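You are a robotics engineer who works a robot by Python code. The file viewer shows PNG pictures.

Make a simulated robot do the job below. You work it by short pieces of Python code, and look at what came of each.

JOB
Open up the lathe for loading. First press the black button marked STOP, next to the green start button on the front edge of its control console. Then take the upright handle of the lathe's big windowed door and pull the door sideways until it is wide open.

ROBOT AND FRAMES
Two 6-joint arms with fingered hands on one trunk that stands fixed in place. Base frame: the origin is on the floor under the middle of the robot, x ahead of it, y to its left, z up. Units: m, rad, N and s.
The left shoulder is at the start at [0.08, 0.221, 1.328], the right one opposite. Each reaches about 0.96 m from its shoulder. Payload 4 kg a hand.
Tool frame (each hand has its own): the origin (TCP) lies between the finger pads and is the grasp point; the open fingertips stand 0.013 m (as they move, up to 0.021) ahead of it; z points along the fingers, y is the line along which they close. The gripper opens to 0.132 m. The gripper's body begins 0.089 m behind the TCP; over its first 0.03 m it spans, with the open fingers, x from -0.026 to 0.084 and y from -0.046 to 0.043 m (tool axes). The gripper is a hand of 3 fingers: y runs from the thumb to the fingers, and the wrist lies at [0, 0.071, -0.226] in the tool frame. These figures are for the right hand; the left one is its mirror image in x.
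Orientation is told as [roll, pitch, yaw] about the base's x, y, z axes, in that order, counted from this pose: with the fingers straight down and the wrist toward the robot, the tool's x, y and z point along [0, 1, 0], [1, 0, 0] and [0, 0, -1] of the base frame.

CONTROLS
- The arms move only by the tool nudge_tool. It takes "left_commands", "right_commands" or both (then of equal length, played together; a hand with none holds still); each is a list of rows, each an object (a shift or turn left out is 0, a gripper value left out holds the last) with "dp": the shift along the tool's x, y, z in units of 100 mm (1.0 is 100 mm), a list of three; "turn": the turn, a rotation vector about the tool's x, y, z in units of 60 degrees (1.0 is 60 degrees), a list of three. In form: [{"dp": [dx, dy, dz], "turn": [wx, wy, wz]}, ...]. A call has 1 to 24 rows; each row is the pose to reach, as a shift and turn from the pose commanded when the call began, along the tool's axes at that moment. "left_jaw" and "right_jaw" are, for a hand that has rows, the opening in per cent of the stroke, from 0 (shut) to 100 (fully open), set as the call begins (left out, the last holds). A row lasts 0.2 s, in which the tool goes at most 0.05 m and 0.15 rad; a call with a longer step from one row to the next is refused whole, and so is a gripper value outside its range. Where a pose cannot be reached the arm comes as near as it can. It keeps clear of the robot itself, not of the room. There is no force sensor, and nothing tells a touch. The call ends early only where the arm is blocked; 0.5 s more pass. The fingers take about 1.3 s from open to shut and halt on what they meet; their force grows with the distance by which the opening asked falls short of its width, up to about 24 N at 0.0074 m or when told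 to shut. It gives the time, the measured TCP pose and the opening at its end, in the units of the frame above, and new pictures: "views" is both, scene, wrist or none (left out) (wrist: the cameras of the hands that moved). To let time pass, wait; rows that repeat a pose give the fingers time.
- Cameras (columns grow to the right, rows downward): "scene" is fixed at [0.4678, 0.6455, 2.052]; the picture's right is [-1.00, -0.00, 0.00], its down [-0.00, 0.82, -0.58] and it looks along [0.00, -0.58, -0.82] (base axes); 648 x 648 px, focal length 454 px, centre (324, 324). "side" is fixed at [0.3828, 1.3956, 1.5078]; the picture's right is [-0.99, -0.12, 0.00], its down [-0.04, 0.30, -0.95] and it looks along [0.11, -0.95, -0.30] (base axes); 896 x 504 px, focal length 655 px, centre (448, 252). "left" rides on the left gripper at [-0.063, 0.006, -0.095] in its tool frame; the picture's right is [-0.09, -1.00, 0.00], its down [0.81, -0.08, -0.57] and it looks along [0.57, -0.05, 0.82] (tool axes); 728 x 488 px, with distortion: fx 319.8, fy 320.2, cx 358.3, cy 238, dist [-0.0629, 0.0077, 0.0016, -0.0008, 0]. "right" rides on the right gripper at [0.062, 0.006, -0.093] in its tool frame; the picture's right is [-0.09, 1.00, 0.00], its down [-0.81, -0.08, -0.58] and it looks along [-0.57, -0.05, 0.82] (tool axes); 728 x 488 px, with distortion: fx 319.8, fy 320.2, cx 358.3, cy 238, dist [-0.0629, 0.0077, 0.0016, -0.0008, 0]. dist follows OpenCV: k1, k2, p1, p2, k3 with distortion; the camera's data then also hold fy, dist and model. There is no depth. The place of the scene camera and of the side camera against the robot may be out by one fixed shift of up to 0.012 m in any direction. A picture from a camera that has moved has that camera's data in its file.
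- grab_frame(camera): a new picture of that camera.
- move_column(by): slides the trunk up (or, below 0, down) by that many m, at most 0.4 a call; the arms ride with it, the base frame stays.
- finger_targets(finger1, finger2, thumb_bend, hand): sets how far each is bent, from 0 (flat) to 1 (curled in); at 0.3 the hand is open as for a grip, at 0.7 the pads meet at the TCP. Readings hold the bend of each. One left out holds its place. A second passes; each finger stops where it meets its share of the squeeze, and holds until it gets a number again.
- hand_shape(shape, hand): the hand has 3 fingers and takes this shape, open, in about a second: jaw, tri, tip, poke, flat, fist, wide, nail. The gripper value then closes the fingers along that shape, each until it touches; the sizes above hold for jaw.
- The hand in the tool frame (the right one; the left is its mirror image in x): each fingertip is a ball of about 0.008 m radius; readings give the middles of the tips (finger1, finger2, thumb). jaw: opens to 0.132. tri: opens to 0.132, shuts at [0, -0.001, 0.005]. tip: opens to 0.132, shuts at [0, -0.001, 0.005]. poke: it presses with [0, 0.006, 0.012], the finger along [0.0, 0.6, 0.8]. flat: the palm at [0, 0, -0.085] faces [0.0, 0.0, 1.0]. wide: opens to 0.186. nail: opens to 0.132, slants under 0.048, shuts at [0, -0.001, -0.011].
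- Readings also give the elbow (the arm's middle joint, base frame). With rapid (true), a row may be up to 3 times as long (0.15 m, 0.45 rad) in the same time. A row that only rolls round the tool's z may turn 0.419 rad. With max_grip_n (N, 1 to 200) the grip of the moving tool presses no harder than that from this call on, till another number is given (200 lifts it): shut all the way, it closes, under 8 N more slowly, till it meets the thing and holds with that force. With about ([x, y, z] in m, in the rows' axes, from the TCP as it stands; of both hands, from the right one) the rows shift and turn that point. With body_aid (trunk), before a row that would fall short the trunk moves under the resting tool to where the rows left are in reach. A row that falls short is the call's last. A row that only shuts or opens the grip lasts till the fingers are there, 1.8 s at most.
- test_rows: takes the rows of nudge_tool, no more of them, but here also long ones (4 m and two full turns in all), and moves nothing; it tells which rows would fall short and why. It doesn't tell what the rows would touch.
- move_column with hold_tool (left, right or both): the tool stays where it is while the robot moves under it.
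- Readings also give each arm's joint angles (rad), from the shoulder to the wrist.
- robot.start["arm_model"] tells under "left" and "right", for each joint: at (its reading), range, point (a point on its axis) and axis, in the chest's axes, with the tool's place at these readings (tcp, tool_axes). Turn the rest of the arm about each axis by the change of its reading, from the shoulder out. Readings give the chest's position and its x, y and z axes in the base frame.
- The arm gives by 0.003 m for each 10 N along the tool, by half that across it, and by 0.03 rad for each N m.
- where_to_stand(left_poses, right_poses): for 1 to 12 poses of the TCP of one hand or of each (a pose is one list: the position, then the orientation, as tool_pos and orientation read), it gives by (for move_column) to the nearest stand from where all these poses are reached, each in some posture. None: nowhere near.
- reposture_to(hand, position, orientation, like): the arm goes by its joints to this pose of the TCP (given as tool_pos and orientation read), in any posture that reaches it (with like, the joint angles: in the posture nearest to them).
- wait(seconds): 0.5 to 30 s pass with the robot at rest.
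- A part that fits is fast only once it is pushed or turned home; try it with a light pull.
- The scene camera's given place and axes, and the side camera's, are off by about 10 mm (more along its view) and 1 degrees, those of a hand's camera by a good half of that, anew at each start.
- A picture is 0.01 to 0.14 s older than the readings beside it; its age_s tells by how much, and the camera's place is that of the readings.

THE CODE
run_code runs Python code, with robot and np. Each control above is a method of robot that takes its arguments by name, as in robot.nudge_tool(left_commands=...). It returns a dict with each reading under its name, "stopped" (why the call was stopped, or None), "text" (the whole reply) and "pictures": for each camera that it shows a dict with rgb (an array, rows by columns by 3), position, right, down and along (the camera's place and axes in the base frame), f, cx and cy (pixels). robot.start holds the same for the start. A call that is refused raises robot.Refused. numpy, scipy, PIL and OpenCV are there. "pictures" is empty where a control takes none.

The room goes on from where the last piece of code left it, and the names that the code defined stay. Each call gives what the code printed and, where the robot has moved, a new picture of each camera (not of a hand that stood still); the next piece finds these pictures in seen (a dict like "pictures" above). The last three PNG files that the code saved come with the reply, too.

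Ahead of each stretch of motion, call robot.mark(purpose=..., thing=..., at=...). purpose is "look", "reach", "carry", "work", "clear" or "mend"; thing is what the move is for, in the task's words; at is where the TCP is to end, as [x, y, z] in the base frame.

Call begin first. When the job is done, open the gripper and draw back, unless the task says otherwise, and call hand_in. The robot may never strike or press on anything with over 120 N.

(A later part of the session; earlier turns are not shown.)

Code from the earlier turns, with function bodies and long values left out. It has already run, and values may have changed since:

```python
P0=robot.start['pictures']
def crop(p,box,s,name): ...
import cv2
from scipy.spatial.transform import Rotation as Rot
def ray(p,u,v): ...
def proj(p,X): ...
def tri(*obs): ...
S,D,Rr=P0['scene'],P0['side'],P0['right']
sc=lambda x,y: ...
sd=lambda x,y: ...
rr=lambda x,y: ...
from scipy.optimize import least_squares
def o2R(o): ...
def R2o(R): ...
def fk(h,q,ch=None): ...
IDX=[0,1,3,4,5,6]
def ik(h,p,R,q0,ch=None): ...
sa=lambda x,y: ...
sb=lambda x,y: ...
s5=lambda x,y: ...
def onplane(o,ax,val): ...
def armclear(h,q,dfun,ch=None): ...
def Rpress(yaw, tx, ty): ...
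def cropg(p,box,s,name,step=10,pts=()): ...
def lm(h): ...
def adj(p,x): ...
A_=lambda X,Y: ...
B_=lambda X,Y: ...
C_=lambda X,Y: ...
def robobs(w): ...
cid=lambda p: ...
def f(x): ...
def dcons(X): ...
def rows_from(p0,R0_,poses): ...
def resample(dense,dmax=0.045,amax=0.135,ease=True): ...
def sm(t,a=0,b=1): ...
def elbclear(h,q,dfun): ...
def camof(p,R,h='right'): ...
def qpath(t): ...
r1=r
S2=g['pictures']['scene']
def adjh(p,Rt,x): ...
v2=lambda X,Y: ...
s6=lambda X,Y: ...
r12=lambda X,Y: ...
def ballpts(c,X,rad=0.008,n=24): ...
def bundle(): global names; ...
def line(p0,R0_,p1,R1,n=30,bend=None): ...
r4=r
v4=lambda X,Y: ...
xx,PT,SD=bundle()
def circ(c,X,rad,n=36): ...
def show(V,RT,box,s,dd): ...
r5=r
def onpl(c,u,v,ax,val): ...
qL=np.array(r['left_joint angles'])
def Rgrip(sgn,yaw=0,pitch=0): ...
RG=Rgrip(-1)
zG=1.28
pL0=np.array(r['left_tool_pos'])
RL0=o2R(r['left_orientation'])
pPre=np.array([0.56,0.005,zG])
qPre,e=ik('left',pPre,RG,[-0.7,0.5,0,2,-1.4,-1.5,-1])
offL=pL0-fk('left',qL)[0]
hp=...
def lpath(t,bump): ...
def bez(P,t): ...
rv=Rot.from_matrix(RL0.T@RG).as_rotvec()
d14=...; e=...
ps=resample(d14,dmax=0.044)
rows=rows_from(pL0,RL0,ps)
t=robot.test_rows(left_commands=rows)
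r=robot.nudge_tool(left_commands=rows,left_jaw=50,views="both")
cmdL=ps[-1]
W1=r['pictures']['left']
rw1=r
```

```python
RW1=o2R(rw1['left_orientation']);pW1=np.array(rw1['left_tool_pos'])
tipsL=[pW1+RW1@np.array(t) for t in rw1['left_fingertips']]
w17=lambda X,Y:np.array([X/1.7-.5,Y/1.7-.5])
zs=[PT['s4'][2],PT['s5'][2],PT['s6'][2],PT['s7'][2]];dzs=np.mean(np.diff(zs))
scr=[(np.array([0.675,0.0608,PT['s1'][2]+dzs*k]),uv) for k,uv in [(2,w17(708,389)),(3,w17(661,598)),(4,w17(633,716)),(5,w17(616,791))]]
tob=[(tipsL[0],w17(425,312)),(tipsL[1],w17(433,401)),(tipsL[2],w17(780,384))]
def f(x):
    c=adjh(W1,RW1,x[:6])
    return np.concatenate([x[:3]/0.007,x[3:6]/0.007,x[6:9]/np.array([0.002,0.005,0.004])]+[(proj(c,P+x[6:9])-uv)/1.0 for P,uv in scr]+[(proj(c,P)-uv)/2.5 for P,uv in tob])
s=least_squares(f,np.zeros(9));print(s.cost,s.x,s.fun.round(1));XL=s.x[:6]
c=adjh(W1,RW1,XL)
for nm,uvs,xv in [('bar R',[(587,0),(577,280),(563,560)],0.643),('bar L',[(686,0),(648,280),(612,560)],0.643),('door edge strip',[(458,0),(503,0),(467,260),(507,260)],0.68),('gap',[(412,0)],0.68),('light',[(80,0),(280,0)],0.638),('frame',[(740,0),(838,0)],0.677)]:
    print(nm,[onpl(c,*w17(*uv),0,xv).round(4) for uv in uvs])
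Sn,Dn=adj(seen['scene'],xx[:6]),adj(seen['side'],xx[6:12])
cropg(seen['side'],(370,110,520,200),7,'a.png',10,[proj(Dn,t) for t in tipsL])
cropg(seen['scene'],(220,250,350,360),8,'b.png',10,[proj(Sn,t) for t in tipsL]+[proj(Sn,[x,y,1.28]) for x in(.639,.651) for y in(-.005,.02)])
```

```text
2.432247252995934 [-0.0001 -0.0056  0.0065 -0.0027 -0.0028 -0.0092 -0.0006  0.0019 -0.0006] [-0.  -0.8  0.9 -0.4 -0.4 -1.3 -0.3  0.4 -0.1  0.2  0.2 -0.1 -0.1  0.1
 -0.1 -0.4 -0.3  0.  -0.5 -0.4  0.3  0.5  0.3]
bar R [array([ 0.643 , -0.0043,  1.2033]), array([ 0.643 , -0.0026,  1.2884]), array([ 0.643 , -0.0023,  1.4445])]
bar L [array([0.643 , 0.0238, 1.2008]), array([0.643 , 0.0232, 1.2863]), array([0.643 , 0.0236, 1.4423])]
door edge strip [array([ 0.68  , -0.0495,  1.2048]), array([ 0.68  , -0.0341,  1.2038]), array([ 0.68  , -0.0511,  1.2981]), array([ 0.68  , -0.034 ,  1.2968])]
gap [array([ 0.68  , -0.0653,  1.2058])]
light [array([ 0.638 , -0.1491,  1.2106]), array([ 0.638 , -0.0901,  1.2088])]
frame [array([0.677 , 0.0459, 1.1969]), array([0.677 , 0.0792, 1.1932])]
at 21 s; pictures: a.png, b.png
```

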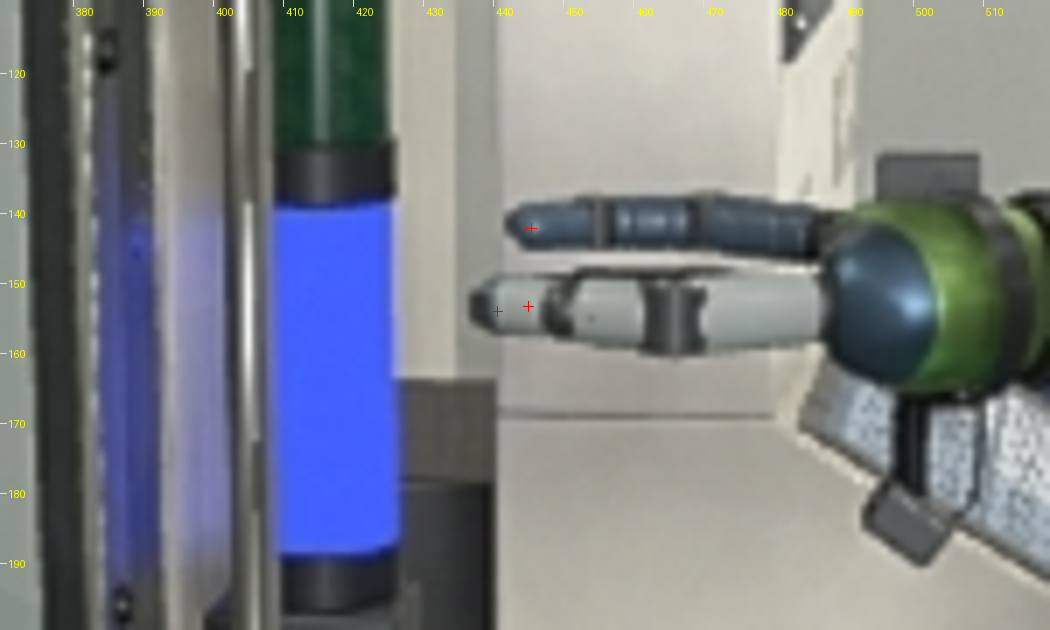

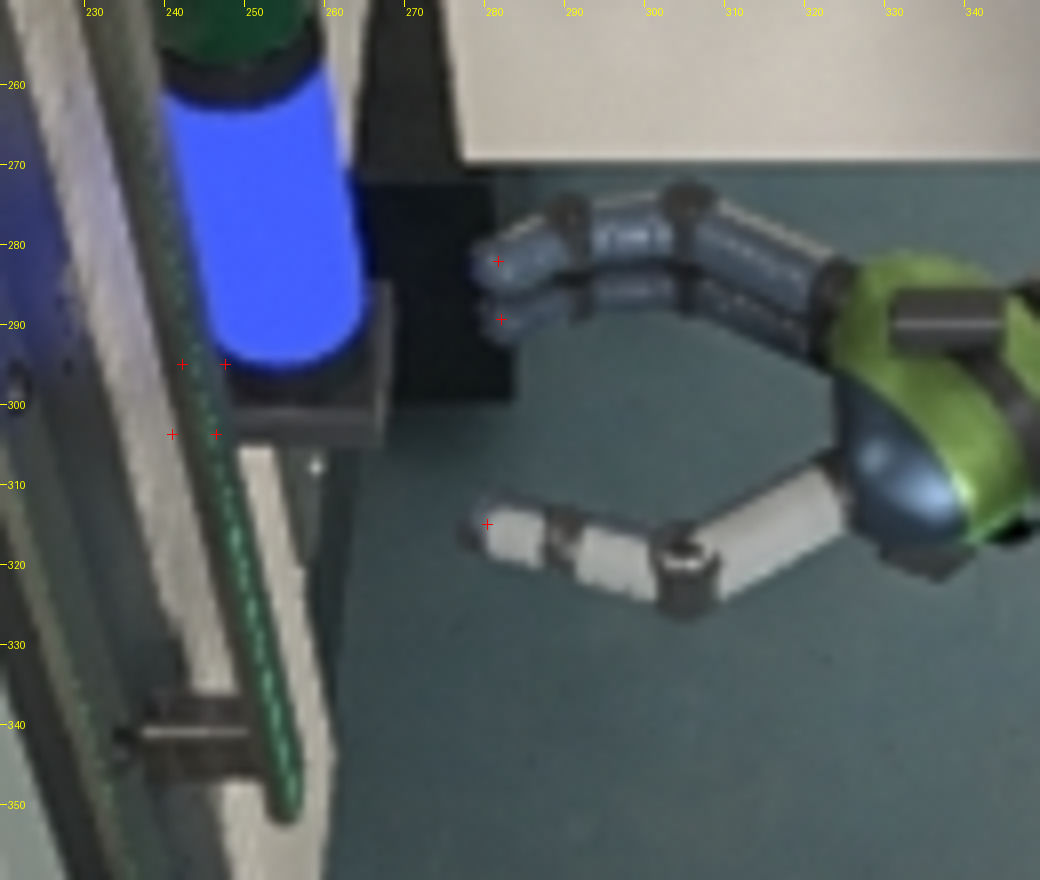

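```python
dlt=np.array([0.653,0.0102,1.2783])-pW1
ps=[(cmdL[0]+np.array([dlt[0]*w,dlt[1]*min(1,2*w),0]),RG) for w in [0.18,0.48,0.76,0.93,1.0]]
robot.mark(purpose="reach",thing="upright handle of the door",at=[0.653,0.010,1.278])
r=robot.nudge_tool(left_commands=rows_from(*cmdL,ps),views="none");cmdL=ps[-1]
print(r['stopped'],r['left_tool_pos'],r['left_orientation'])
if r['stopped'] is None and np.linalg.norm(np.array(r['left_tool_pos'])-[0.653,0.0102,1.2783])<0.006:
    r=robot.nudge_tool(left_commands=[{"dp":[0,0,0]}],left_jaw=0,views="both")
    for k in ['stopped','left_bend','left_fingertips','left_grip_width','left_tool_pos','left_orientation']: print(k,r[k])
    rg_=r
    cropg(r['pictures']['side'],(370,110,470,200),9,'a.png',10)
    cropg(r['pictures']['scene'],(210,250,320,360),8,'b.png',10)
```

```text
None [0.6517, 0.0079, 1.2793] [1.575, 0.003, -1.567]
stopped None
left_bend [0.67, 0.67, 0.63]
left_fingertips [[-0.0115, 0.0129, 0.005], [0.0119, 0.0133, 0.0043], [-0.0002, -0.0177, 0.0032]]
left_grip_width 0.0183
left_tool_pos [0.6552, 0.0092, 1.2785]
left_orientation [1.572, 0.001, -1.566]
Traceback (most recent call last):
  File "code31", line 11, in <module>
    cropg(r['pictures']['side'],(370,110,470,200),9,'a.png',10)
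          ~~~~~~~~~~~~~^^^^^^^^
KeyError: 'side'
at 24 s; pictures: scene, left, side
```

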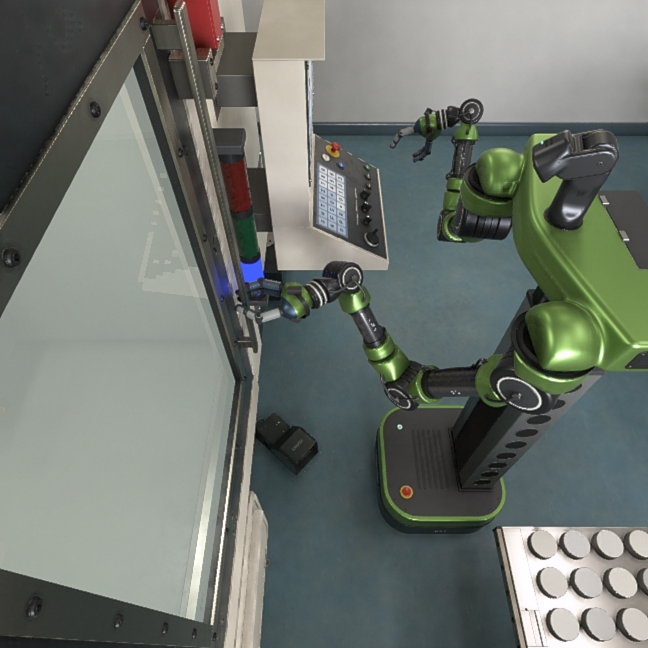

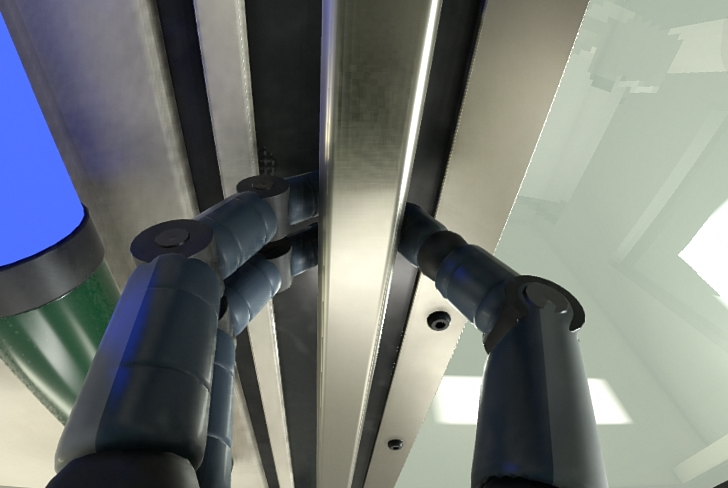

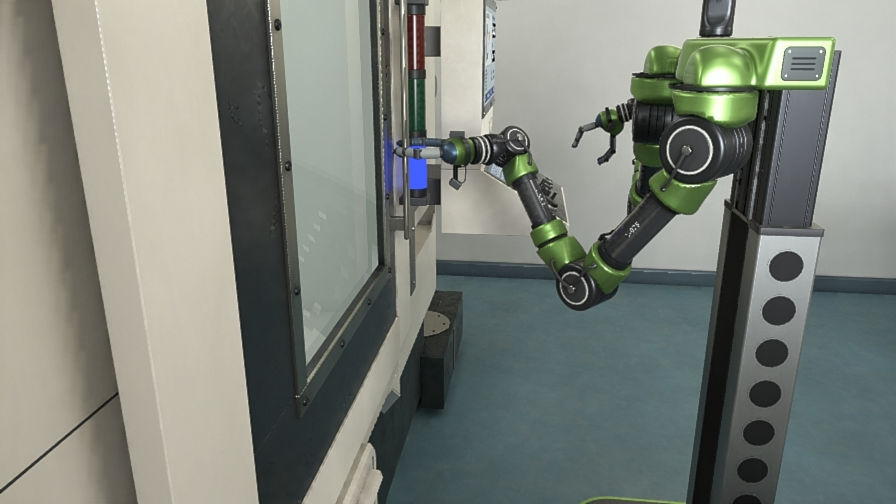

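```python
ps=[(cmdL[0]+np.array([0,d,0]),RG) for d in [0.004,0.011,0.02]]
robot.mark(purpose="work",thing="lathe door by its handle",at=[0.655,0.03,1.278])
r=robot.nudge_tool(left_commands=rows_from(*cmdL,ps),views="both");cmdL=ps[-1]
for k in ['stopped','left_bend','left_fingertips','left_grip_width','left_tool_pos','left_orientation']: print(k,r[k])
def doorshift(p):
    c=adj(p,xx[:6]); return c
a=np.hstack([np.array(S['rgb'])[0:360,70:290],np.array(r['pictures']['scene']['rgb'])[0:360,70:290]])
crop({'rgb':a},(0,0,440,360),3,'c.png')
```

```text
stopped None
left_bend [0.68, 0.68, 0.68]
left_fingertips [[-0.0118, 0.0122, 0.0045], [0.0123, 0.0119, 0.0042], [0.0001, -0.0061, -0.001]]
left_grip_width 0.0133
left_tool_pos [0.661, 0.0199, 1.2772]
left_orientation [1.569, 0.004, -1.565]
at 26 s; pictures: scene, left, side, c.png
```

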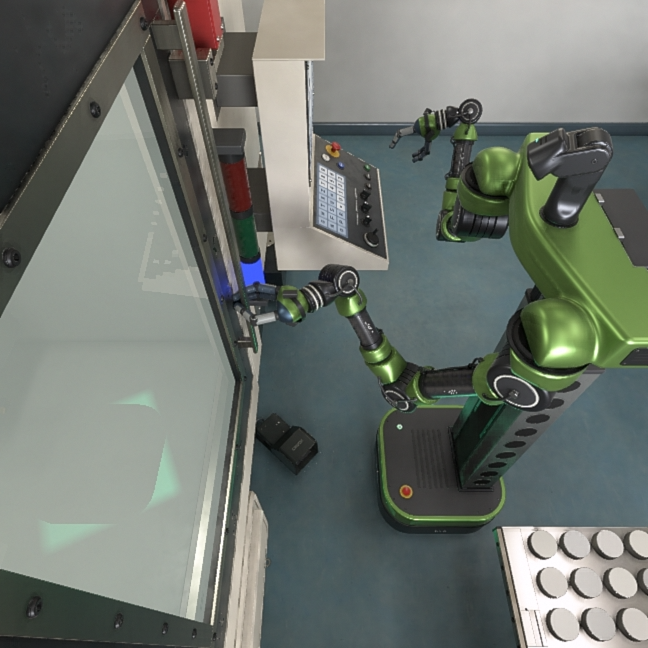

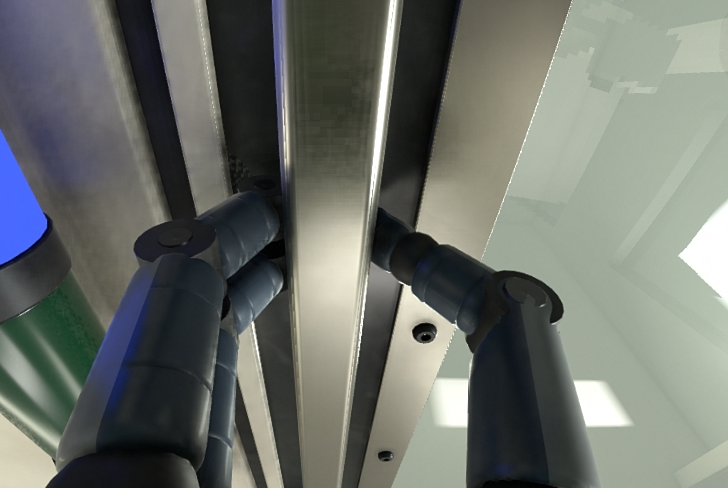

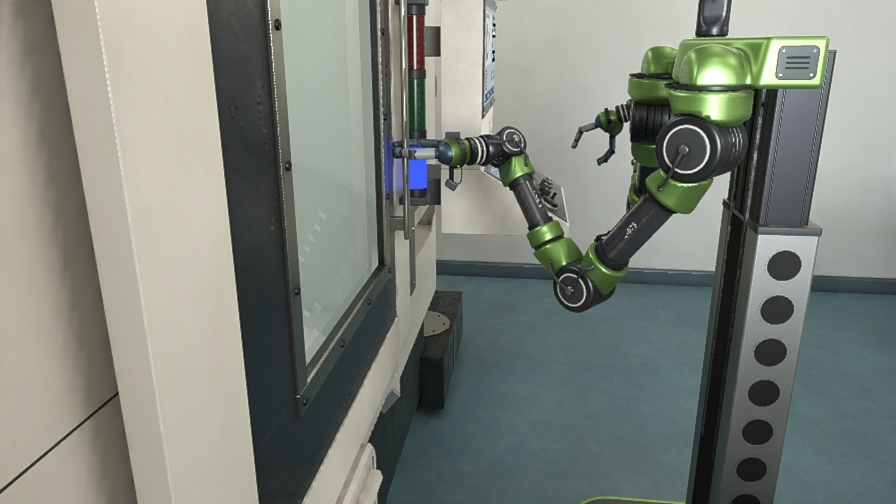

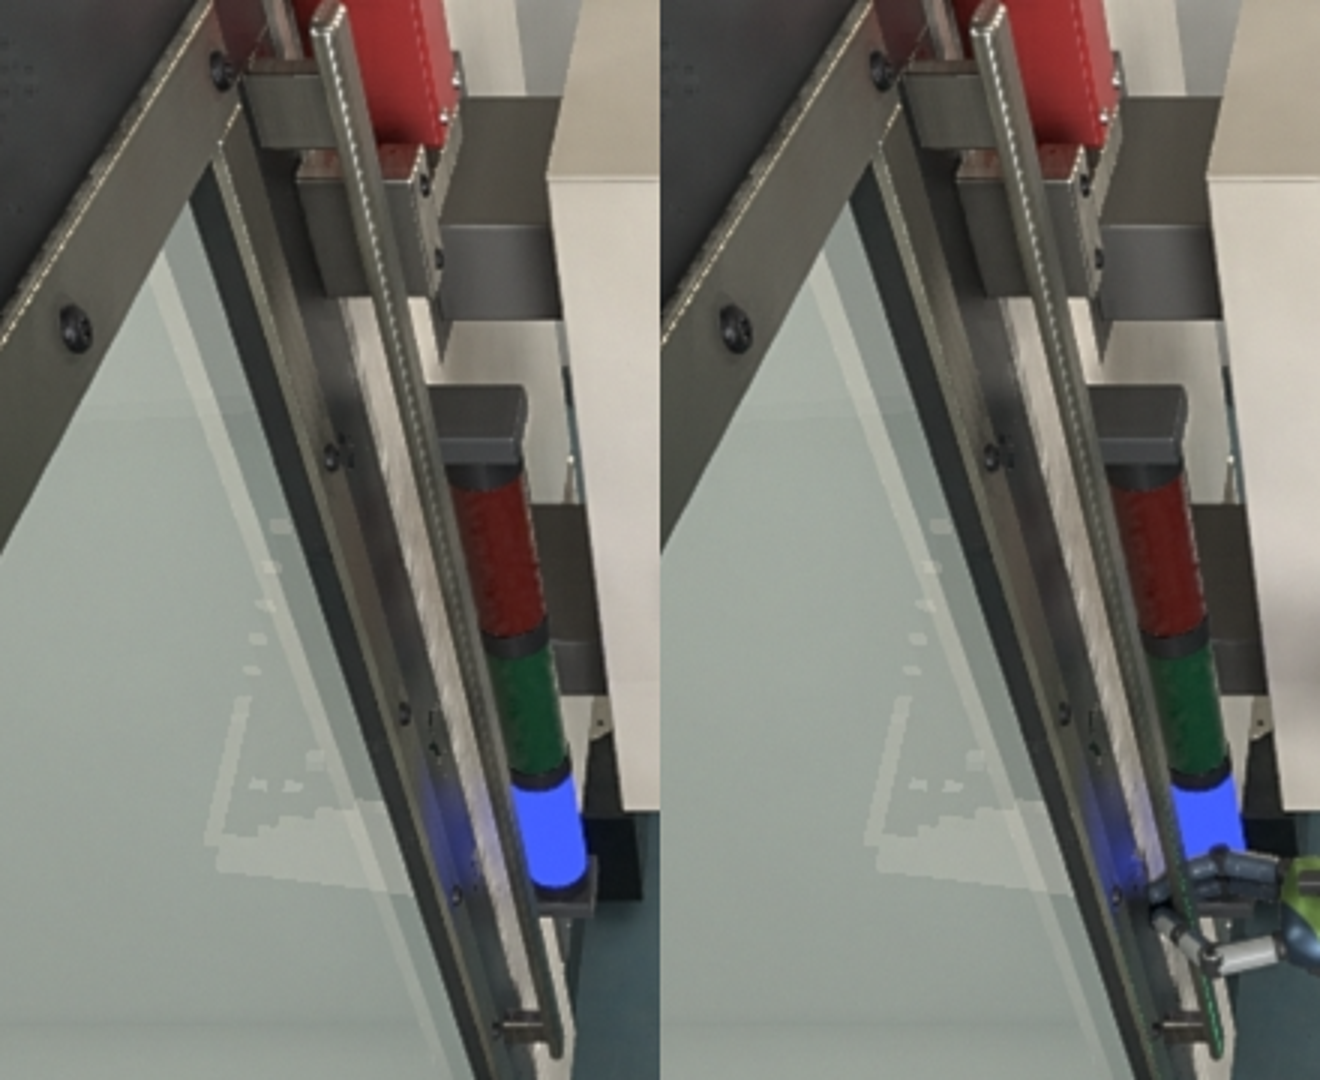

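```python
rp1=r
for nm,x in [('hover',r4),('press1',r5),('pre',rw1),('grip',rg_),('pull',r)]:
    print(nm,'t',x['t'],'chest',x['chest position'],np.array(x['chest axes']).ravel())
print(r['text'])
def chestrel(x,h):
    C=np.array(x['chest axes']);return C@(np.array(x[h+'_tool_pos'])-x['chest position'])
print([chestrel(x,'left') for x in(rw1,rg_,r)])
print([chestrel(x,'right') for x in(r4,r5)], [np.array(x['right_tool_pos']) for x in (rw1,rg_,r)])
cropg(W1,(210,410,350,488),8,'a.png',10)
```

```text
hover t 12.6 chest [0.0017, -0.0015, 1.3281] [ 1.      0.     -0.0016  0.      1.      0.001   0.0016 -0.001   1.    ]
press1 t 13.9 chest [0.0007, 0.0004, 1.3284] [ 1.     -0.0005 -0.0004  0.0005  1.      0.0004  0.0004 -0.0004  1.    ]
pre t 20.7 chest [0.0023, -0.0034, 1.3282] [ 1.      0.     -0.001   0.      1.      0.0022  0.001  -0.0022  1.    ]
grip t 24.4 chest [0.0037, -0.0026, 1.3278] [ 1.      0.0001 -0.0023 -0.0001  1.      0.0019  0.0023 -0.0019  1.    ]
pull t 25.6 chest [0.0072, -0.0082, 1.3282] [ 1.     -0.0013 -0.0061  0.0014  1.      0.0062  0.0061 -0.0062  1.    ]
t: 25.6
left_tool_pos: [0.661, 0.0199, 1.2772]
left_orientation: [1.569, 0.004, -1.565]
left_grip_width: 0.0133
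left_shape: jaw
left_bend: [0.68, 0.68, 0.68]
left_fingertips: [[-0.0118, 0.0122, 0.0045], [0.0123, 0.0119, 0.0042], [0.0001, -0.0061, -0.001]]
left_joint angles: [-0.649, 0.508, 0.0, 2.039, -1.393, -1.449, -0.983]
left_elbow: [0.2539, 0.0888, 1.0186]
right_tool_pos: [0.2001, -0.7407, 1.1612]
right_orientation: [0.222, 0.528, -3.048]
right_grip_width: 0.0782
right_shape: jaw
right_bend: [0.46, 0.46, 0.47]
right_fingertips: [[0.012, 0.0477, 0.0051], [-0.0116, 0.0464, 0.0057], [0.0003, -0.0492, 0.0033]]
right_joint angles: [1.702, 0.667, 0.0, 1.89, -1.714, 1.864, -0.822]
right_elbow: [0.0456, -0.4798, 1.059]
left joints allow a turn about the tool's z of: [1.571, -4.189]
trunk travel left (down, up): [-0.58, 0.26]
chest position: [0.0072, -0.0082, 1.3282]
chest axes: [[1.0, -0.0013, -0.0061], [0.0014, 1.0, 0.0062], [0.0061, -0.0062, 1.0]]
[array([ 0.5566,  0.0107, -0.0494]), array([ 0.6516,  0.0116, -0.0478]), array([ 0.6541,  0.0287, -0.0472])]
[array([ 0.2488, -0.7376, -0.2529]), array([ 0.2664, -0.7384, -0.2776])] [array([ 0.197 , -0.7375,  1.1641]), array([ 0.1985, -0.737 ,  1.1636]), array([ 0.2001, -0.7407,  1.1612])]
at 26 s; pictures: a.png
```

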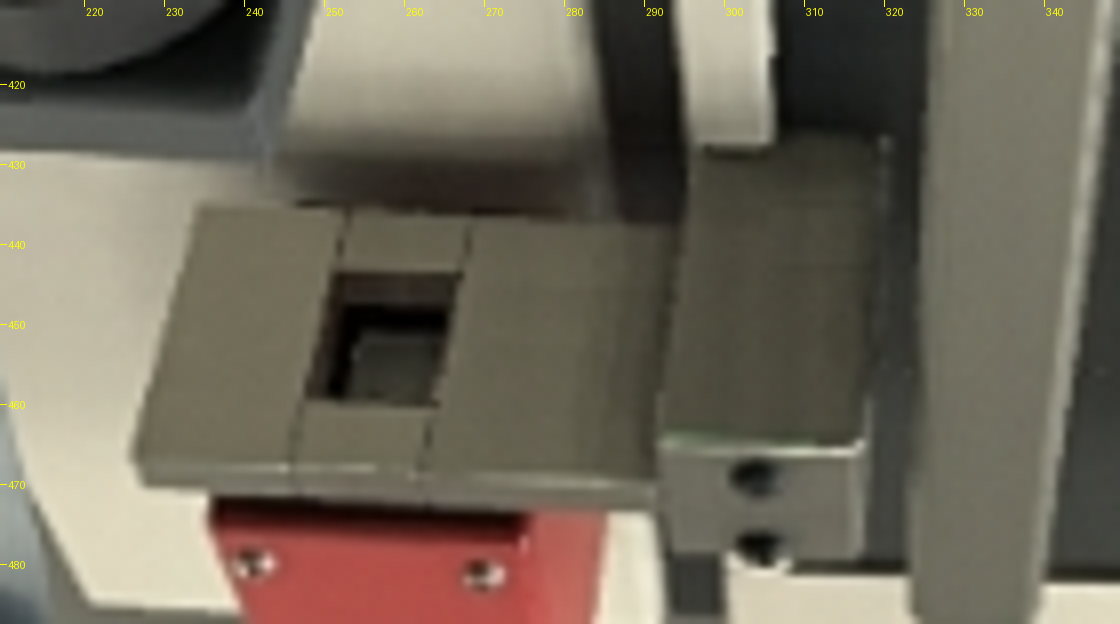

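```python
bef=[S,S2,r1['pictures']['scene'],r4['pictures']['scene']]
aft=[robot.grab_frame(camera='scene')['pictures']['scene'] for i in range(6)]
mid=[rw1['pictures']['scene'],rg_['pictures']['scene']]
av=lambda L:np.mean([np.array(p['rgb'],float) for p in L],0)
Ab,Aa,Am=av(bef),av(aft),av(mid)
def nrm(A): return A*Ab[0:300,0:320].mean((0,1))/A[0:300,0:320].mean((0,1))
Aa,Am=nrm(Aa),nrm(Am)
d1=np.clip(128+4*(Am-Ab),0,255);d2=np.clip(128+4*(Aa-Ab),0,255)
crop({'rgb':np.hstack([d1[0:330,0:340],d2[0:330,0:340]])},(0,0,680,330),2,'a.png')
g=lambda A:np.clip((A/255)**0.7*1.2*255,0,255)
crop({'rgb':np.hstack([g(Ab)[0:110,150:240],g(Aa)[0:110,150:240]])},(0,0,180,110),8,'b.png')
for box in [(80,90,112,126),(0,240,28,275),(15,590,55,625)]:
    a=cv2.cvtColor(Ab[box[1]:box[3],box[0]:box[2]].astype(np.float32),cv2.COLOR_RGB2GRAY);b=cv2.cvtColor(Aa[box[1]:box[3],box[0]:box[2]].astype(np.float32),cv2.COLOR_RGB2GRAY)
    M=np.eye(2,3,dtype=np.float32);print(cv2.findTransformECC(a,b,M,cv2.MOTION_TRANSLATION)[1][:,2])
```

```text
[-0.0178  0.0144]
[-0.068   0.0487]
[-0.0792  0.0713]
at 26 s; pictures: a.png, b.png
```

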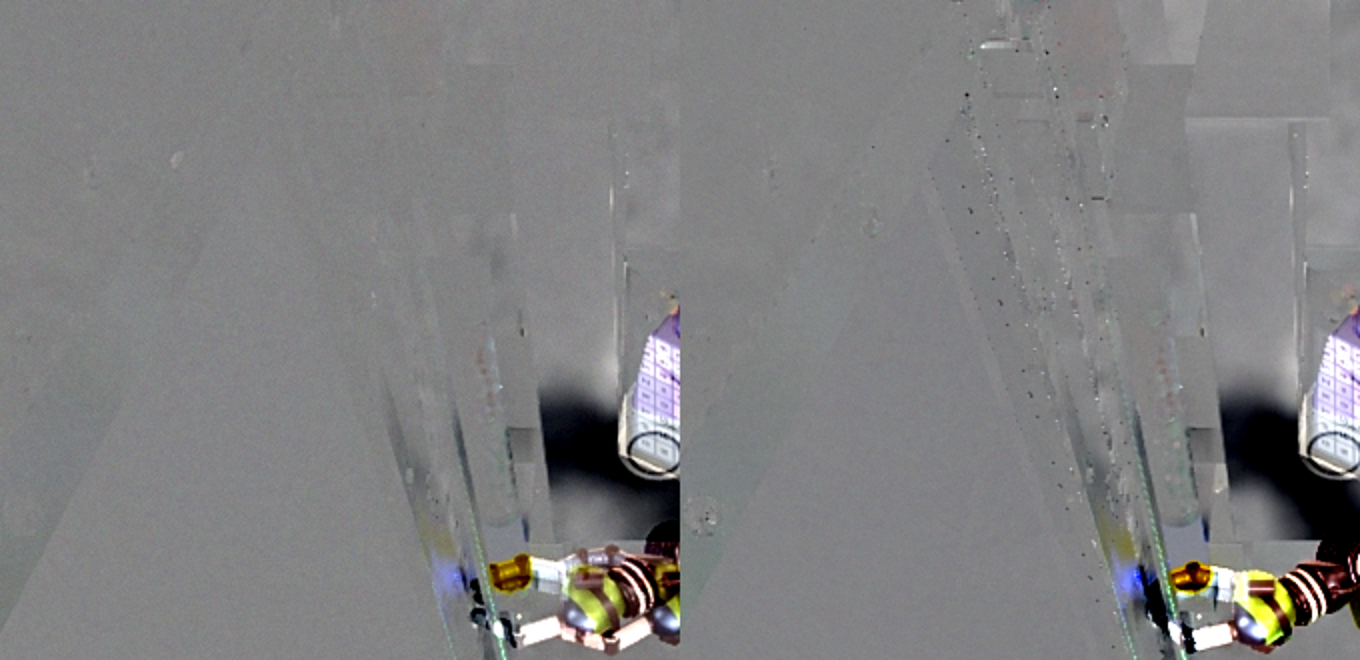

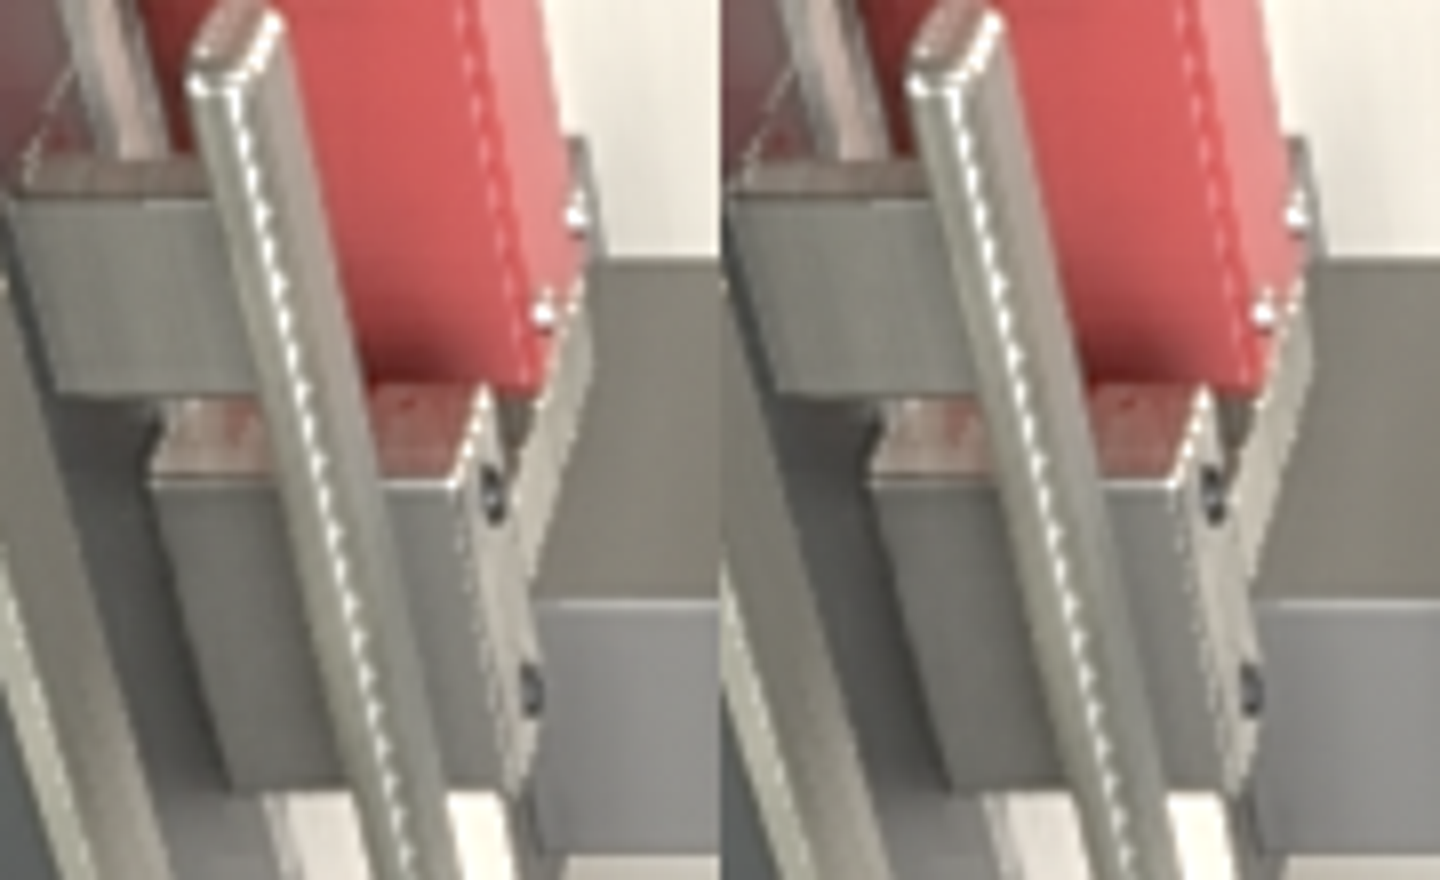

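```python
ps=[(cmdL[0]+np.array([0,d,0]),RG) for d in [0.004,0.010]]
robot.mark(purpose="work",thing="lathe door by its handle",at=[0.657,0.04,1.278])
r=robot.nudge_tool(left_commands=rows_from(*cmdL,ps),views="both");cmdL=ps[-1]
for k in ['stopped','left_bend','left_fingertips','left_grip_width','left_tool_pos','left_orientation','chest position']: print(k,r[k])
Aa=np.array(r['pictures']['scene']['rgb'],float)
for box in [(80,90,112,126),(0,240,28,275),(15,590,55,625)]:
    a=cv2.cvtColor(Ab[box[1]:box[3],box[0]:box[2]].astype(np.float32),cv2.COLOR_RGB2GRAY);b=cv2.cvtColor(Aa[box[1]:box[3],box[0]:box[2]].astype(np.float32),cv2.COLOR_RGB2GRAY)
    M=np.eye(2,3,dtype=np.float32)
    try: print(cv2.findTransformECC(a,b,M,cv2.MOTION_TRANSLATION)[1][:,2])
    except Exception as ex: print('no match')
crop({'rgb':np.hstack([g(Ab)[0:110,150:240],g(Aa)[0:110,150:240]])},(0,0,180,110),7,'b.png')
```

```text
stopped None
left_bend [0.65, 0.66, 0.84]
left_fingertips [[-0.012, 0.0159, 0.0052], [0.0117, 0.0158, 0.0046], [0.0001, -0.0026, -0.0021]]
left_grip_width 0.0134
left_tool_pos [0.6627, 0.0234, 1.2765]
left_orientation [1.569, 0.003, -1.561]
chest position [0.0067, -0.0106, 1.3281]
[-0.381   0.6867]
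[-0.6765  1.235 ]
[-0.5976  2.1246]
at 27 s; pictures: scene, left, side, b.png
```

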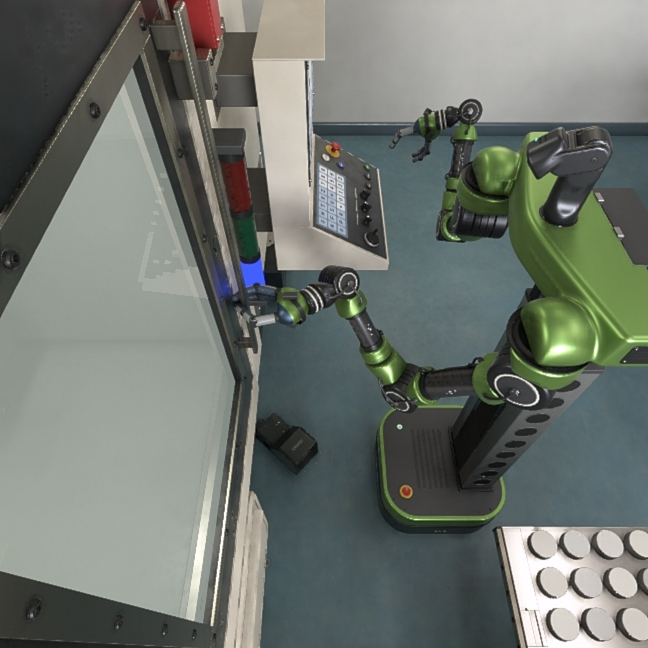

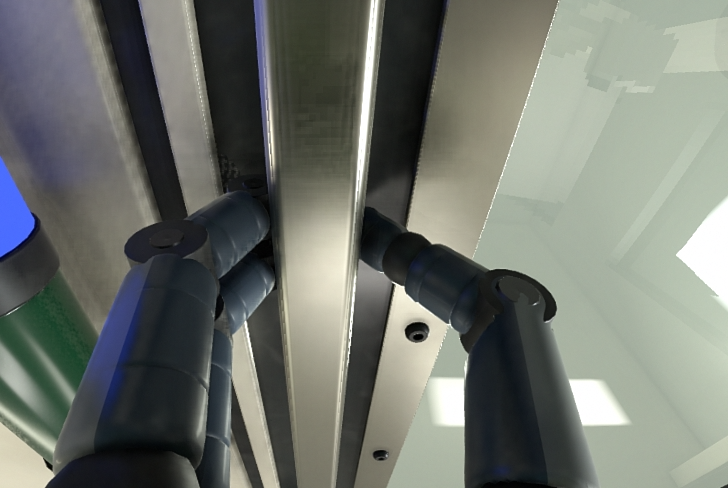

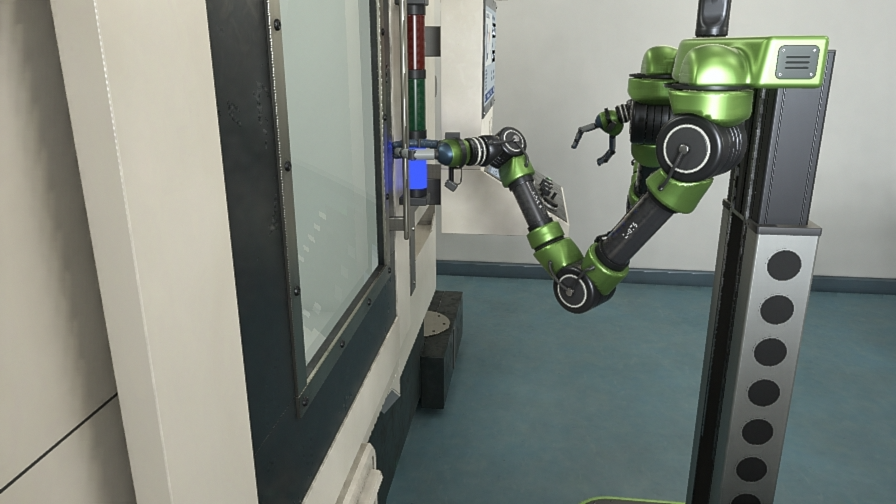

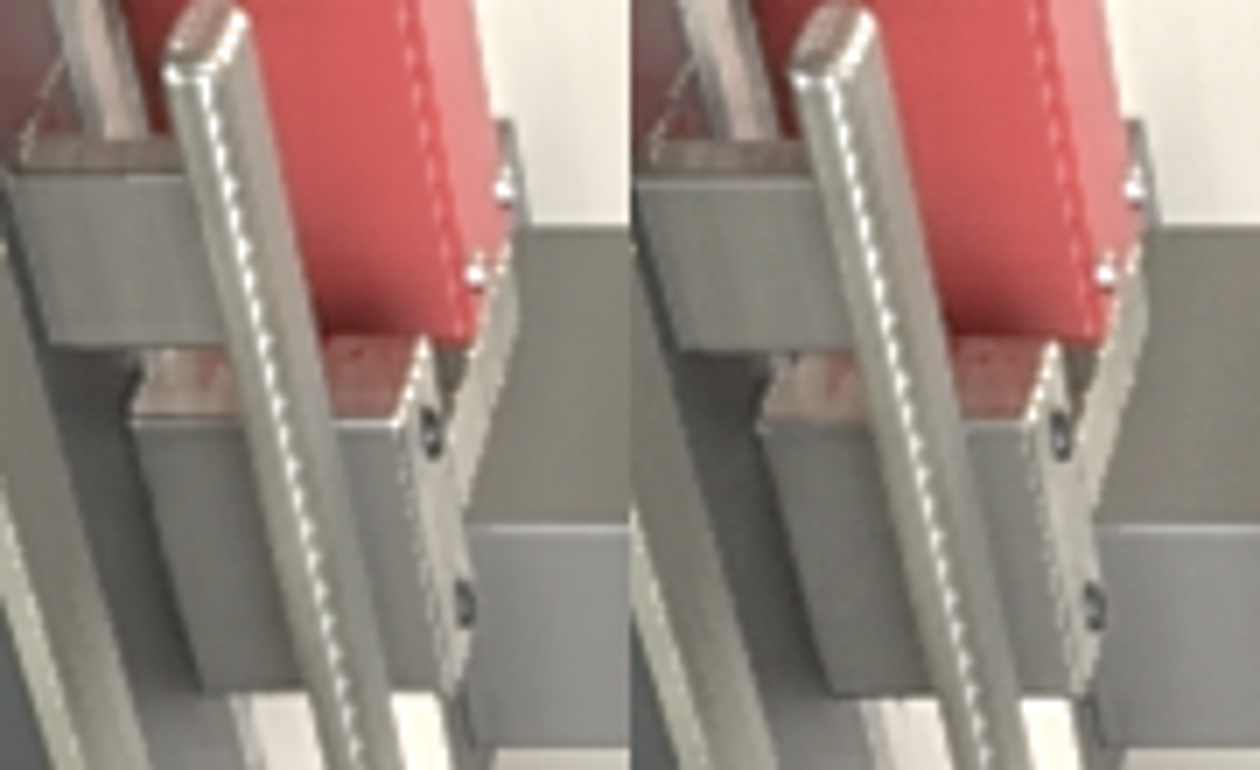

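```python
ps=[(cmdL[0]+np.array([0,d,0]),RG) for d in [0.004,0.008]]
robot.mark(purpose="work",thing="lathe door by its handle",at=[0.66,0.035,1.278])
r=robot.nudge_tool(left_commands=rows_from(*cmdL,ps),views="both");cmdL=ps[-1]
for k in ['stopped','left_bend','left_fingertips','left_grip_width','left_tool_pos','left_orientation','chest position']: print(k,r[k])
Sc=adj(S,xx[:6])
def doory(p):
    Aa=np.array(p['rgb'],float);out=[]
    for box in [(80,90,112,126),(15,590,55,625)]:
        a=cv2.cvtColor(Ab[box[1]:box[3],box[0]:box[2]].astype(np.float32),cv2.COLOR_RGB2GRAY);b=cv2.cvtColor(Aa[box[1]:box[3],box[0]:box[2]].astype(np.float32),cv2.COLOR_RGB2GRAY)
        M=np.eye(2,3,dtype=np.float32);M[1,2]=2
        try:
            d=cv2.findTransformECC(a,b,M,cv2.MOTION_TRANSLATION)[1][:,2]
            u,v=(95,109) if box[0]==80 else (34,606)
            out.append((onpl(Sc,u+d[0],v+d[1],0,0.675)-onpl(Sc,u,v,0,0.675)).round(4))
        except Exception as ex: out.append(None)
    return out
print(doory(seen['scene']),doory(r['pictures']['scene']))
```

```text
stopped None
left_bend [0.67, 0.67, 0.68]
left_fingertips [[-0.0116, 0.0144, 0.0053], [0.0124, 0.0135, 0.0048], [-0.0001, -0.0048, -0.0019]]
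left_grip_width 0.0137
left_tool_pos [0.6618, 0.0433, 1.2763]
left_orientation [1.572, 0.0, -1.552]
chest position [0.0075, -0.005, 1.3276]
[array([0.    , 0.0012, 0.    ]), array([ 0.    ,  0.0013, -0.0001])] [array([0.    , 0.0212, 0.    ]), None]
at 28 s; pictures: scene, right, left, side
```

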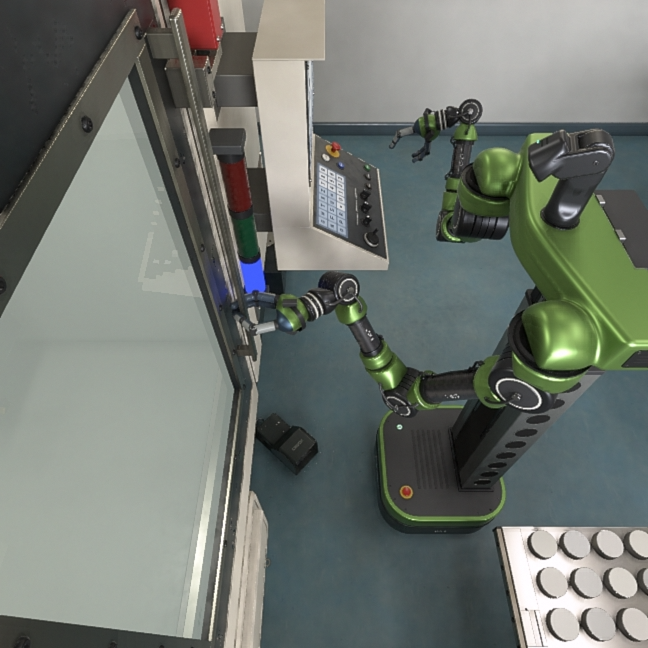

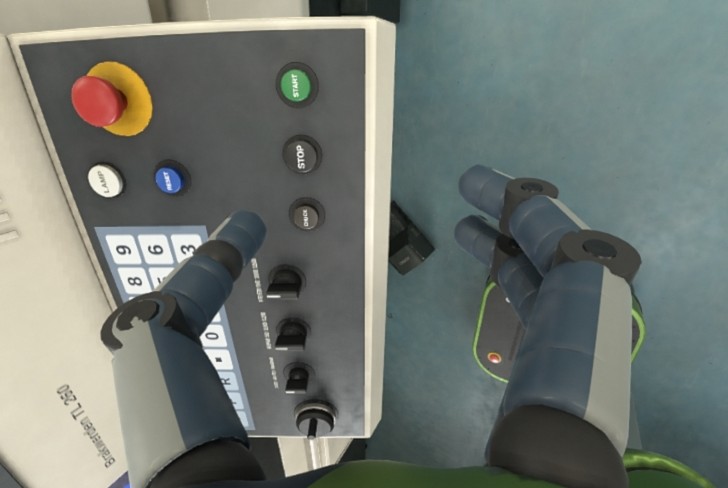

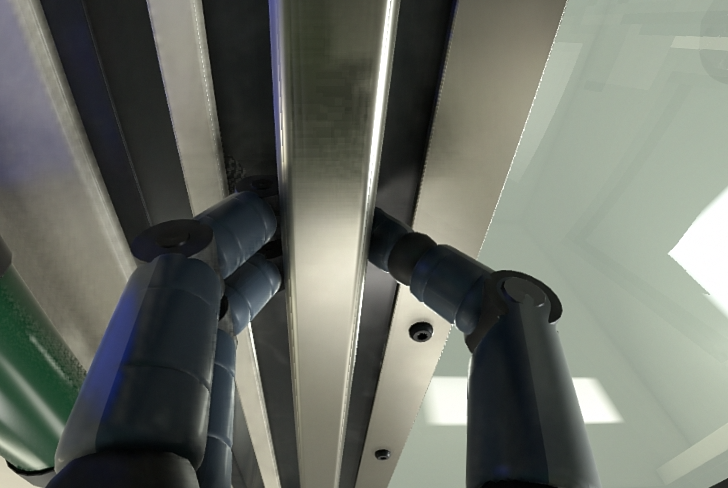

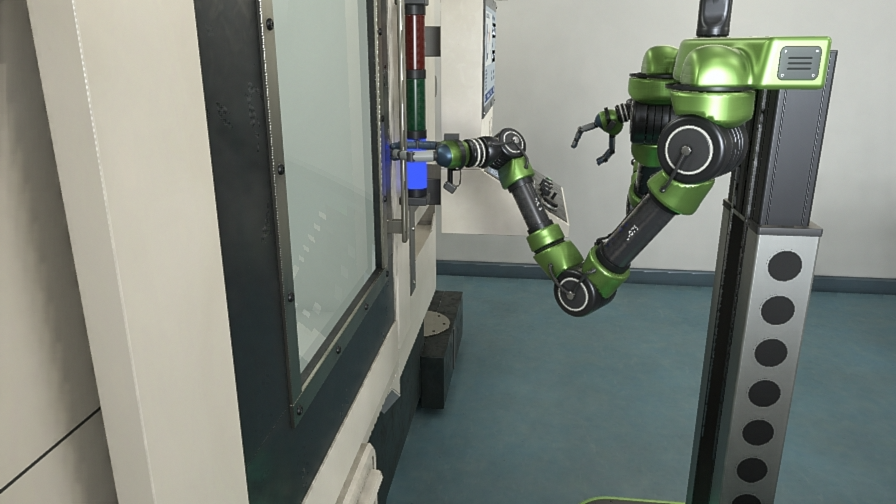

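```python
def pull(steps,kx=0.007,dx=0.0):
    global cmdL,r
    ys=np.cumsum(steps)
    ps=[(cmdL[0]+np.array([kx*y+dx*y/ys[-1],y,0]),RG) for y in ys]
    rows=rows_from(*cmdL,ps)
    t=robot.test_rows(left_commands=rows)
    assert 'every row is in reach' in t['text'],t['text']
    robot.mark(purpose="work",thing="lathe door by its handle",at=[0.66,round(float(r['left_tool_pos'][1]+ys[-1]),3),1.278])
    r=robot.nudge_tool(left_commands=rows,views="both");cmdL=ps[-1]
    print('cmd',cmdL[0])
    for k in ['stopped','left_bend','left_fingertips','left_grip_width','left_tool_pos','left_orientation','chest position','left_joint angles']: print(k,r[k])
pull([0.007,0.014,0.020]+[0.025]*13+[0.018,0.011,0.005],dx=0.001)
```

```text
cmd [0.6579 0.4458 1.28  ]
stopped None
left_bend [0.68, 0.68, 0.68]
left_fingertips [[-0.0125, 0.0117, 0.0037], [0.0125, 0.013, 0.0036], [-0.0001, -0.0048, -0.0019]]
left_grip_width 0.0132
left_tool_pos [0.6625, 0.4398, 1.2777]
left_orientation [1.573, 0.002, -1.562]
chest position [0.0061, -0.0046, 1.3272]
left_joint angles [0.405, 0.405, 0.0, 2.227, -0.34, -1.082, -1.401]
at 32 s; pictures: scene, right, left, side
```

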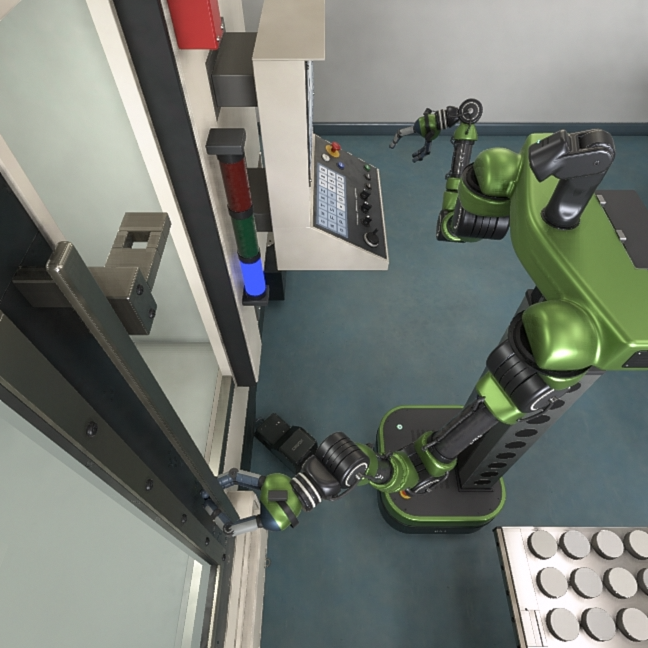

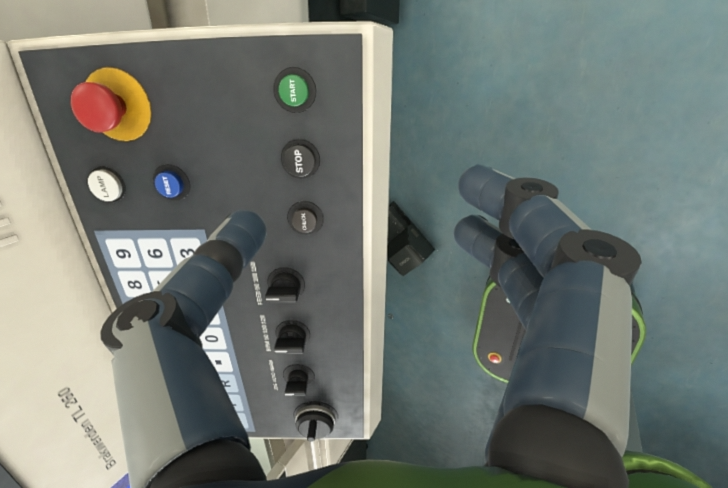

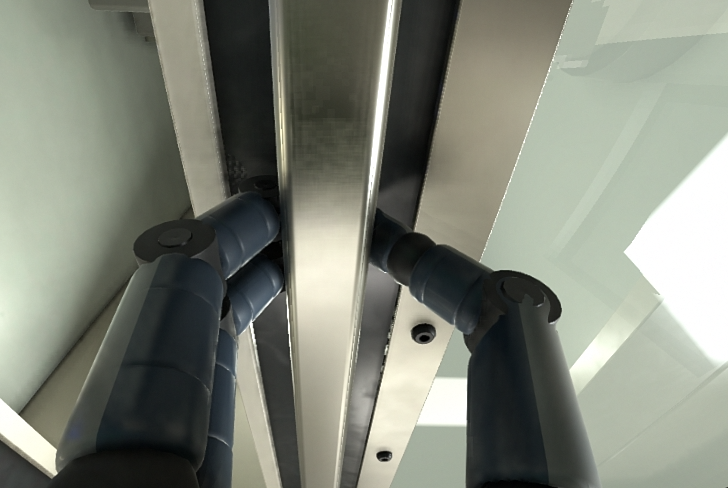

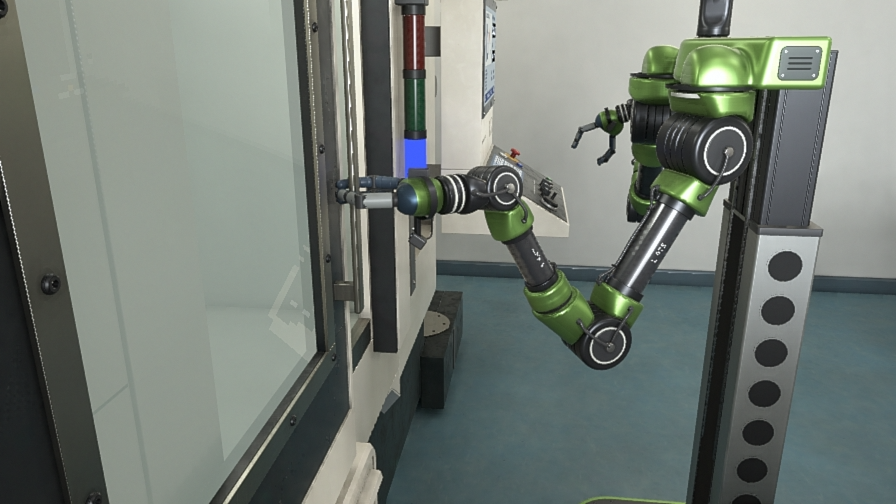

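```python
Dc=adj(D,xx[6:12])
for x in(0.72,0.74,0.76):
    print(x,[onpl(Dc,u,v,0,x).round(3) for u,v in[(170,20),(222,460),(100,150),(150,490)]])
print('jamb',[tri((Sc,236,386),(Dc,374,351)),tri((Sc,258,383),(Dc,398,352))])
print('start pic: door left edge meets wall line', [onpl(Dc,118,394,0,x).round(3) for x in(0.72,0.73,0.74)],[onpl(Dc,52,0,1,0.942).round(3),onpl(Dc,137,500,1,0.942).round(3)])
a=np.array(seen['side']['rgb'],float)
crop({'rgb':np.clip((a-110)*2.5,0,255)},(0,0,450,504),2.2,'a.png')
crop(P0['left'],(150,100,500,488),3,'b.png')
```

```text
0.72 [array([0.72 , 0.774, 1.518]), array([0.72 , 0.777, 1.035]), array([0.72 , 0.906, 1.416]), array([0.72 , 0.912, 1.097])]
0.74 [array([0.74 , 0.738, 1.519]), array([0.74 , 0.741, 1.008]), array([0.74 , 0.877, 1.411]), array([0.74 , 0.884, 1.074])]
0.76 [array([0.76 , 0.702, 1.521]), array([0.76 , 0.705, 0.981]), array([0.76 , 0.849, 1.406]), array([0.76 , 0.856, 1.051])]
jamb [(array([ 0.748 , -0.0533,  0.7651]), [0.0029, 0.0029]), (array([ 0.6844, -0.0666,  0.7595]), [0.0025, 0.0025])]
start pic: door left edge meets wall line [array([0.72 , 0.934, 1.211]), array([0.73 , 0.92 , 1.203]), array([0.74 , 0.907, 1.195])] [array([0.712, 0.942, 1.526]), array([0.713, 0.942, 1.11 ])]
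at 32 s; pictures: a.png, b.png
```

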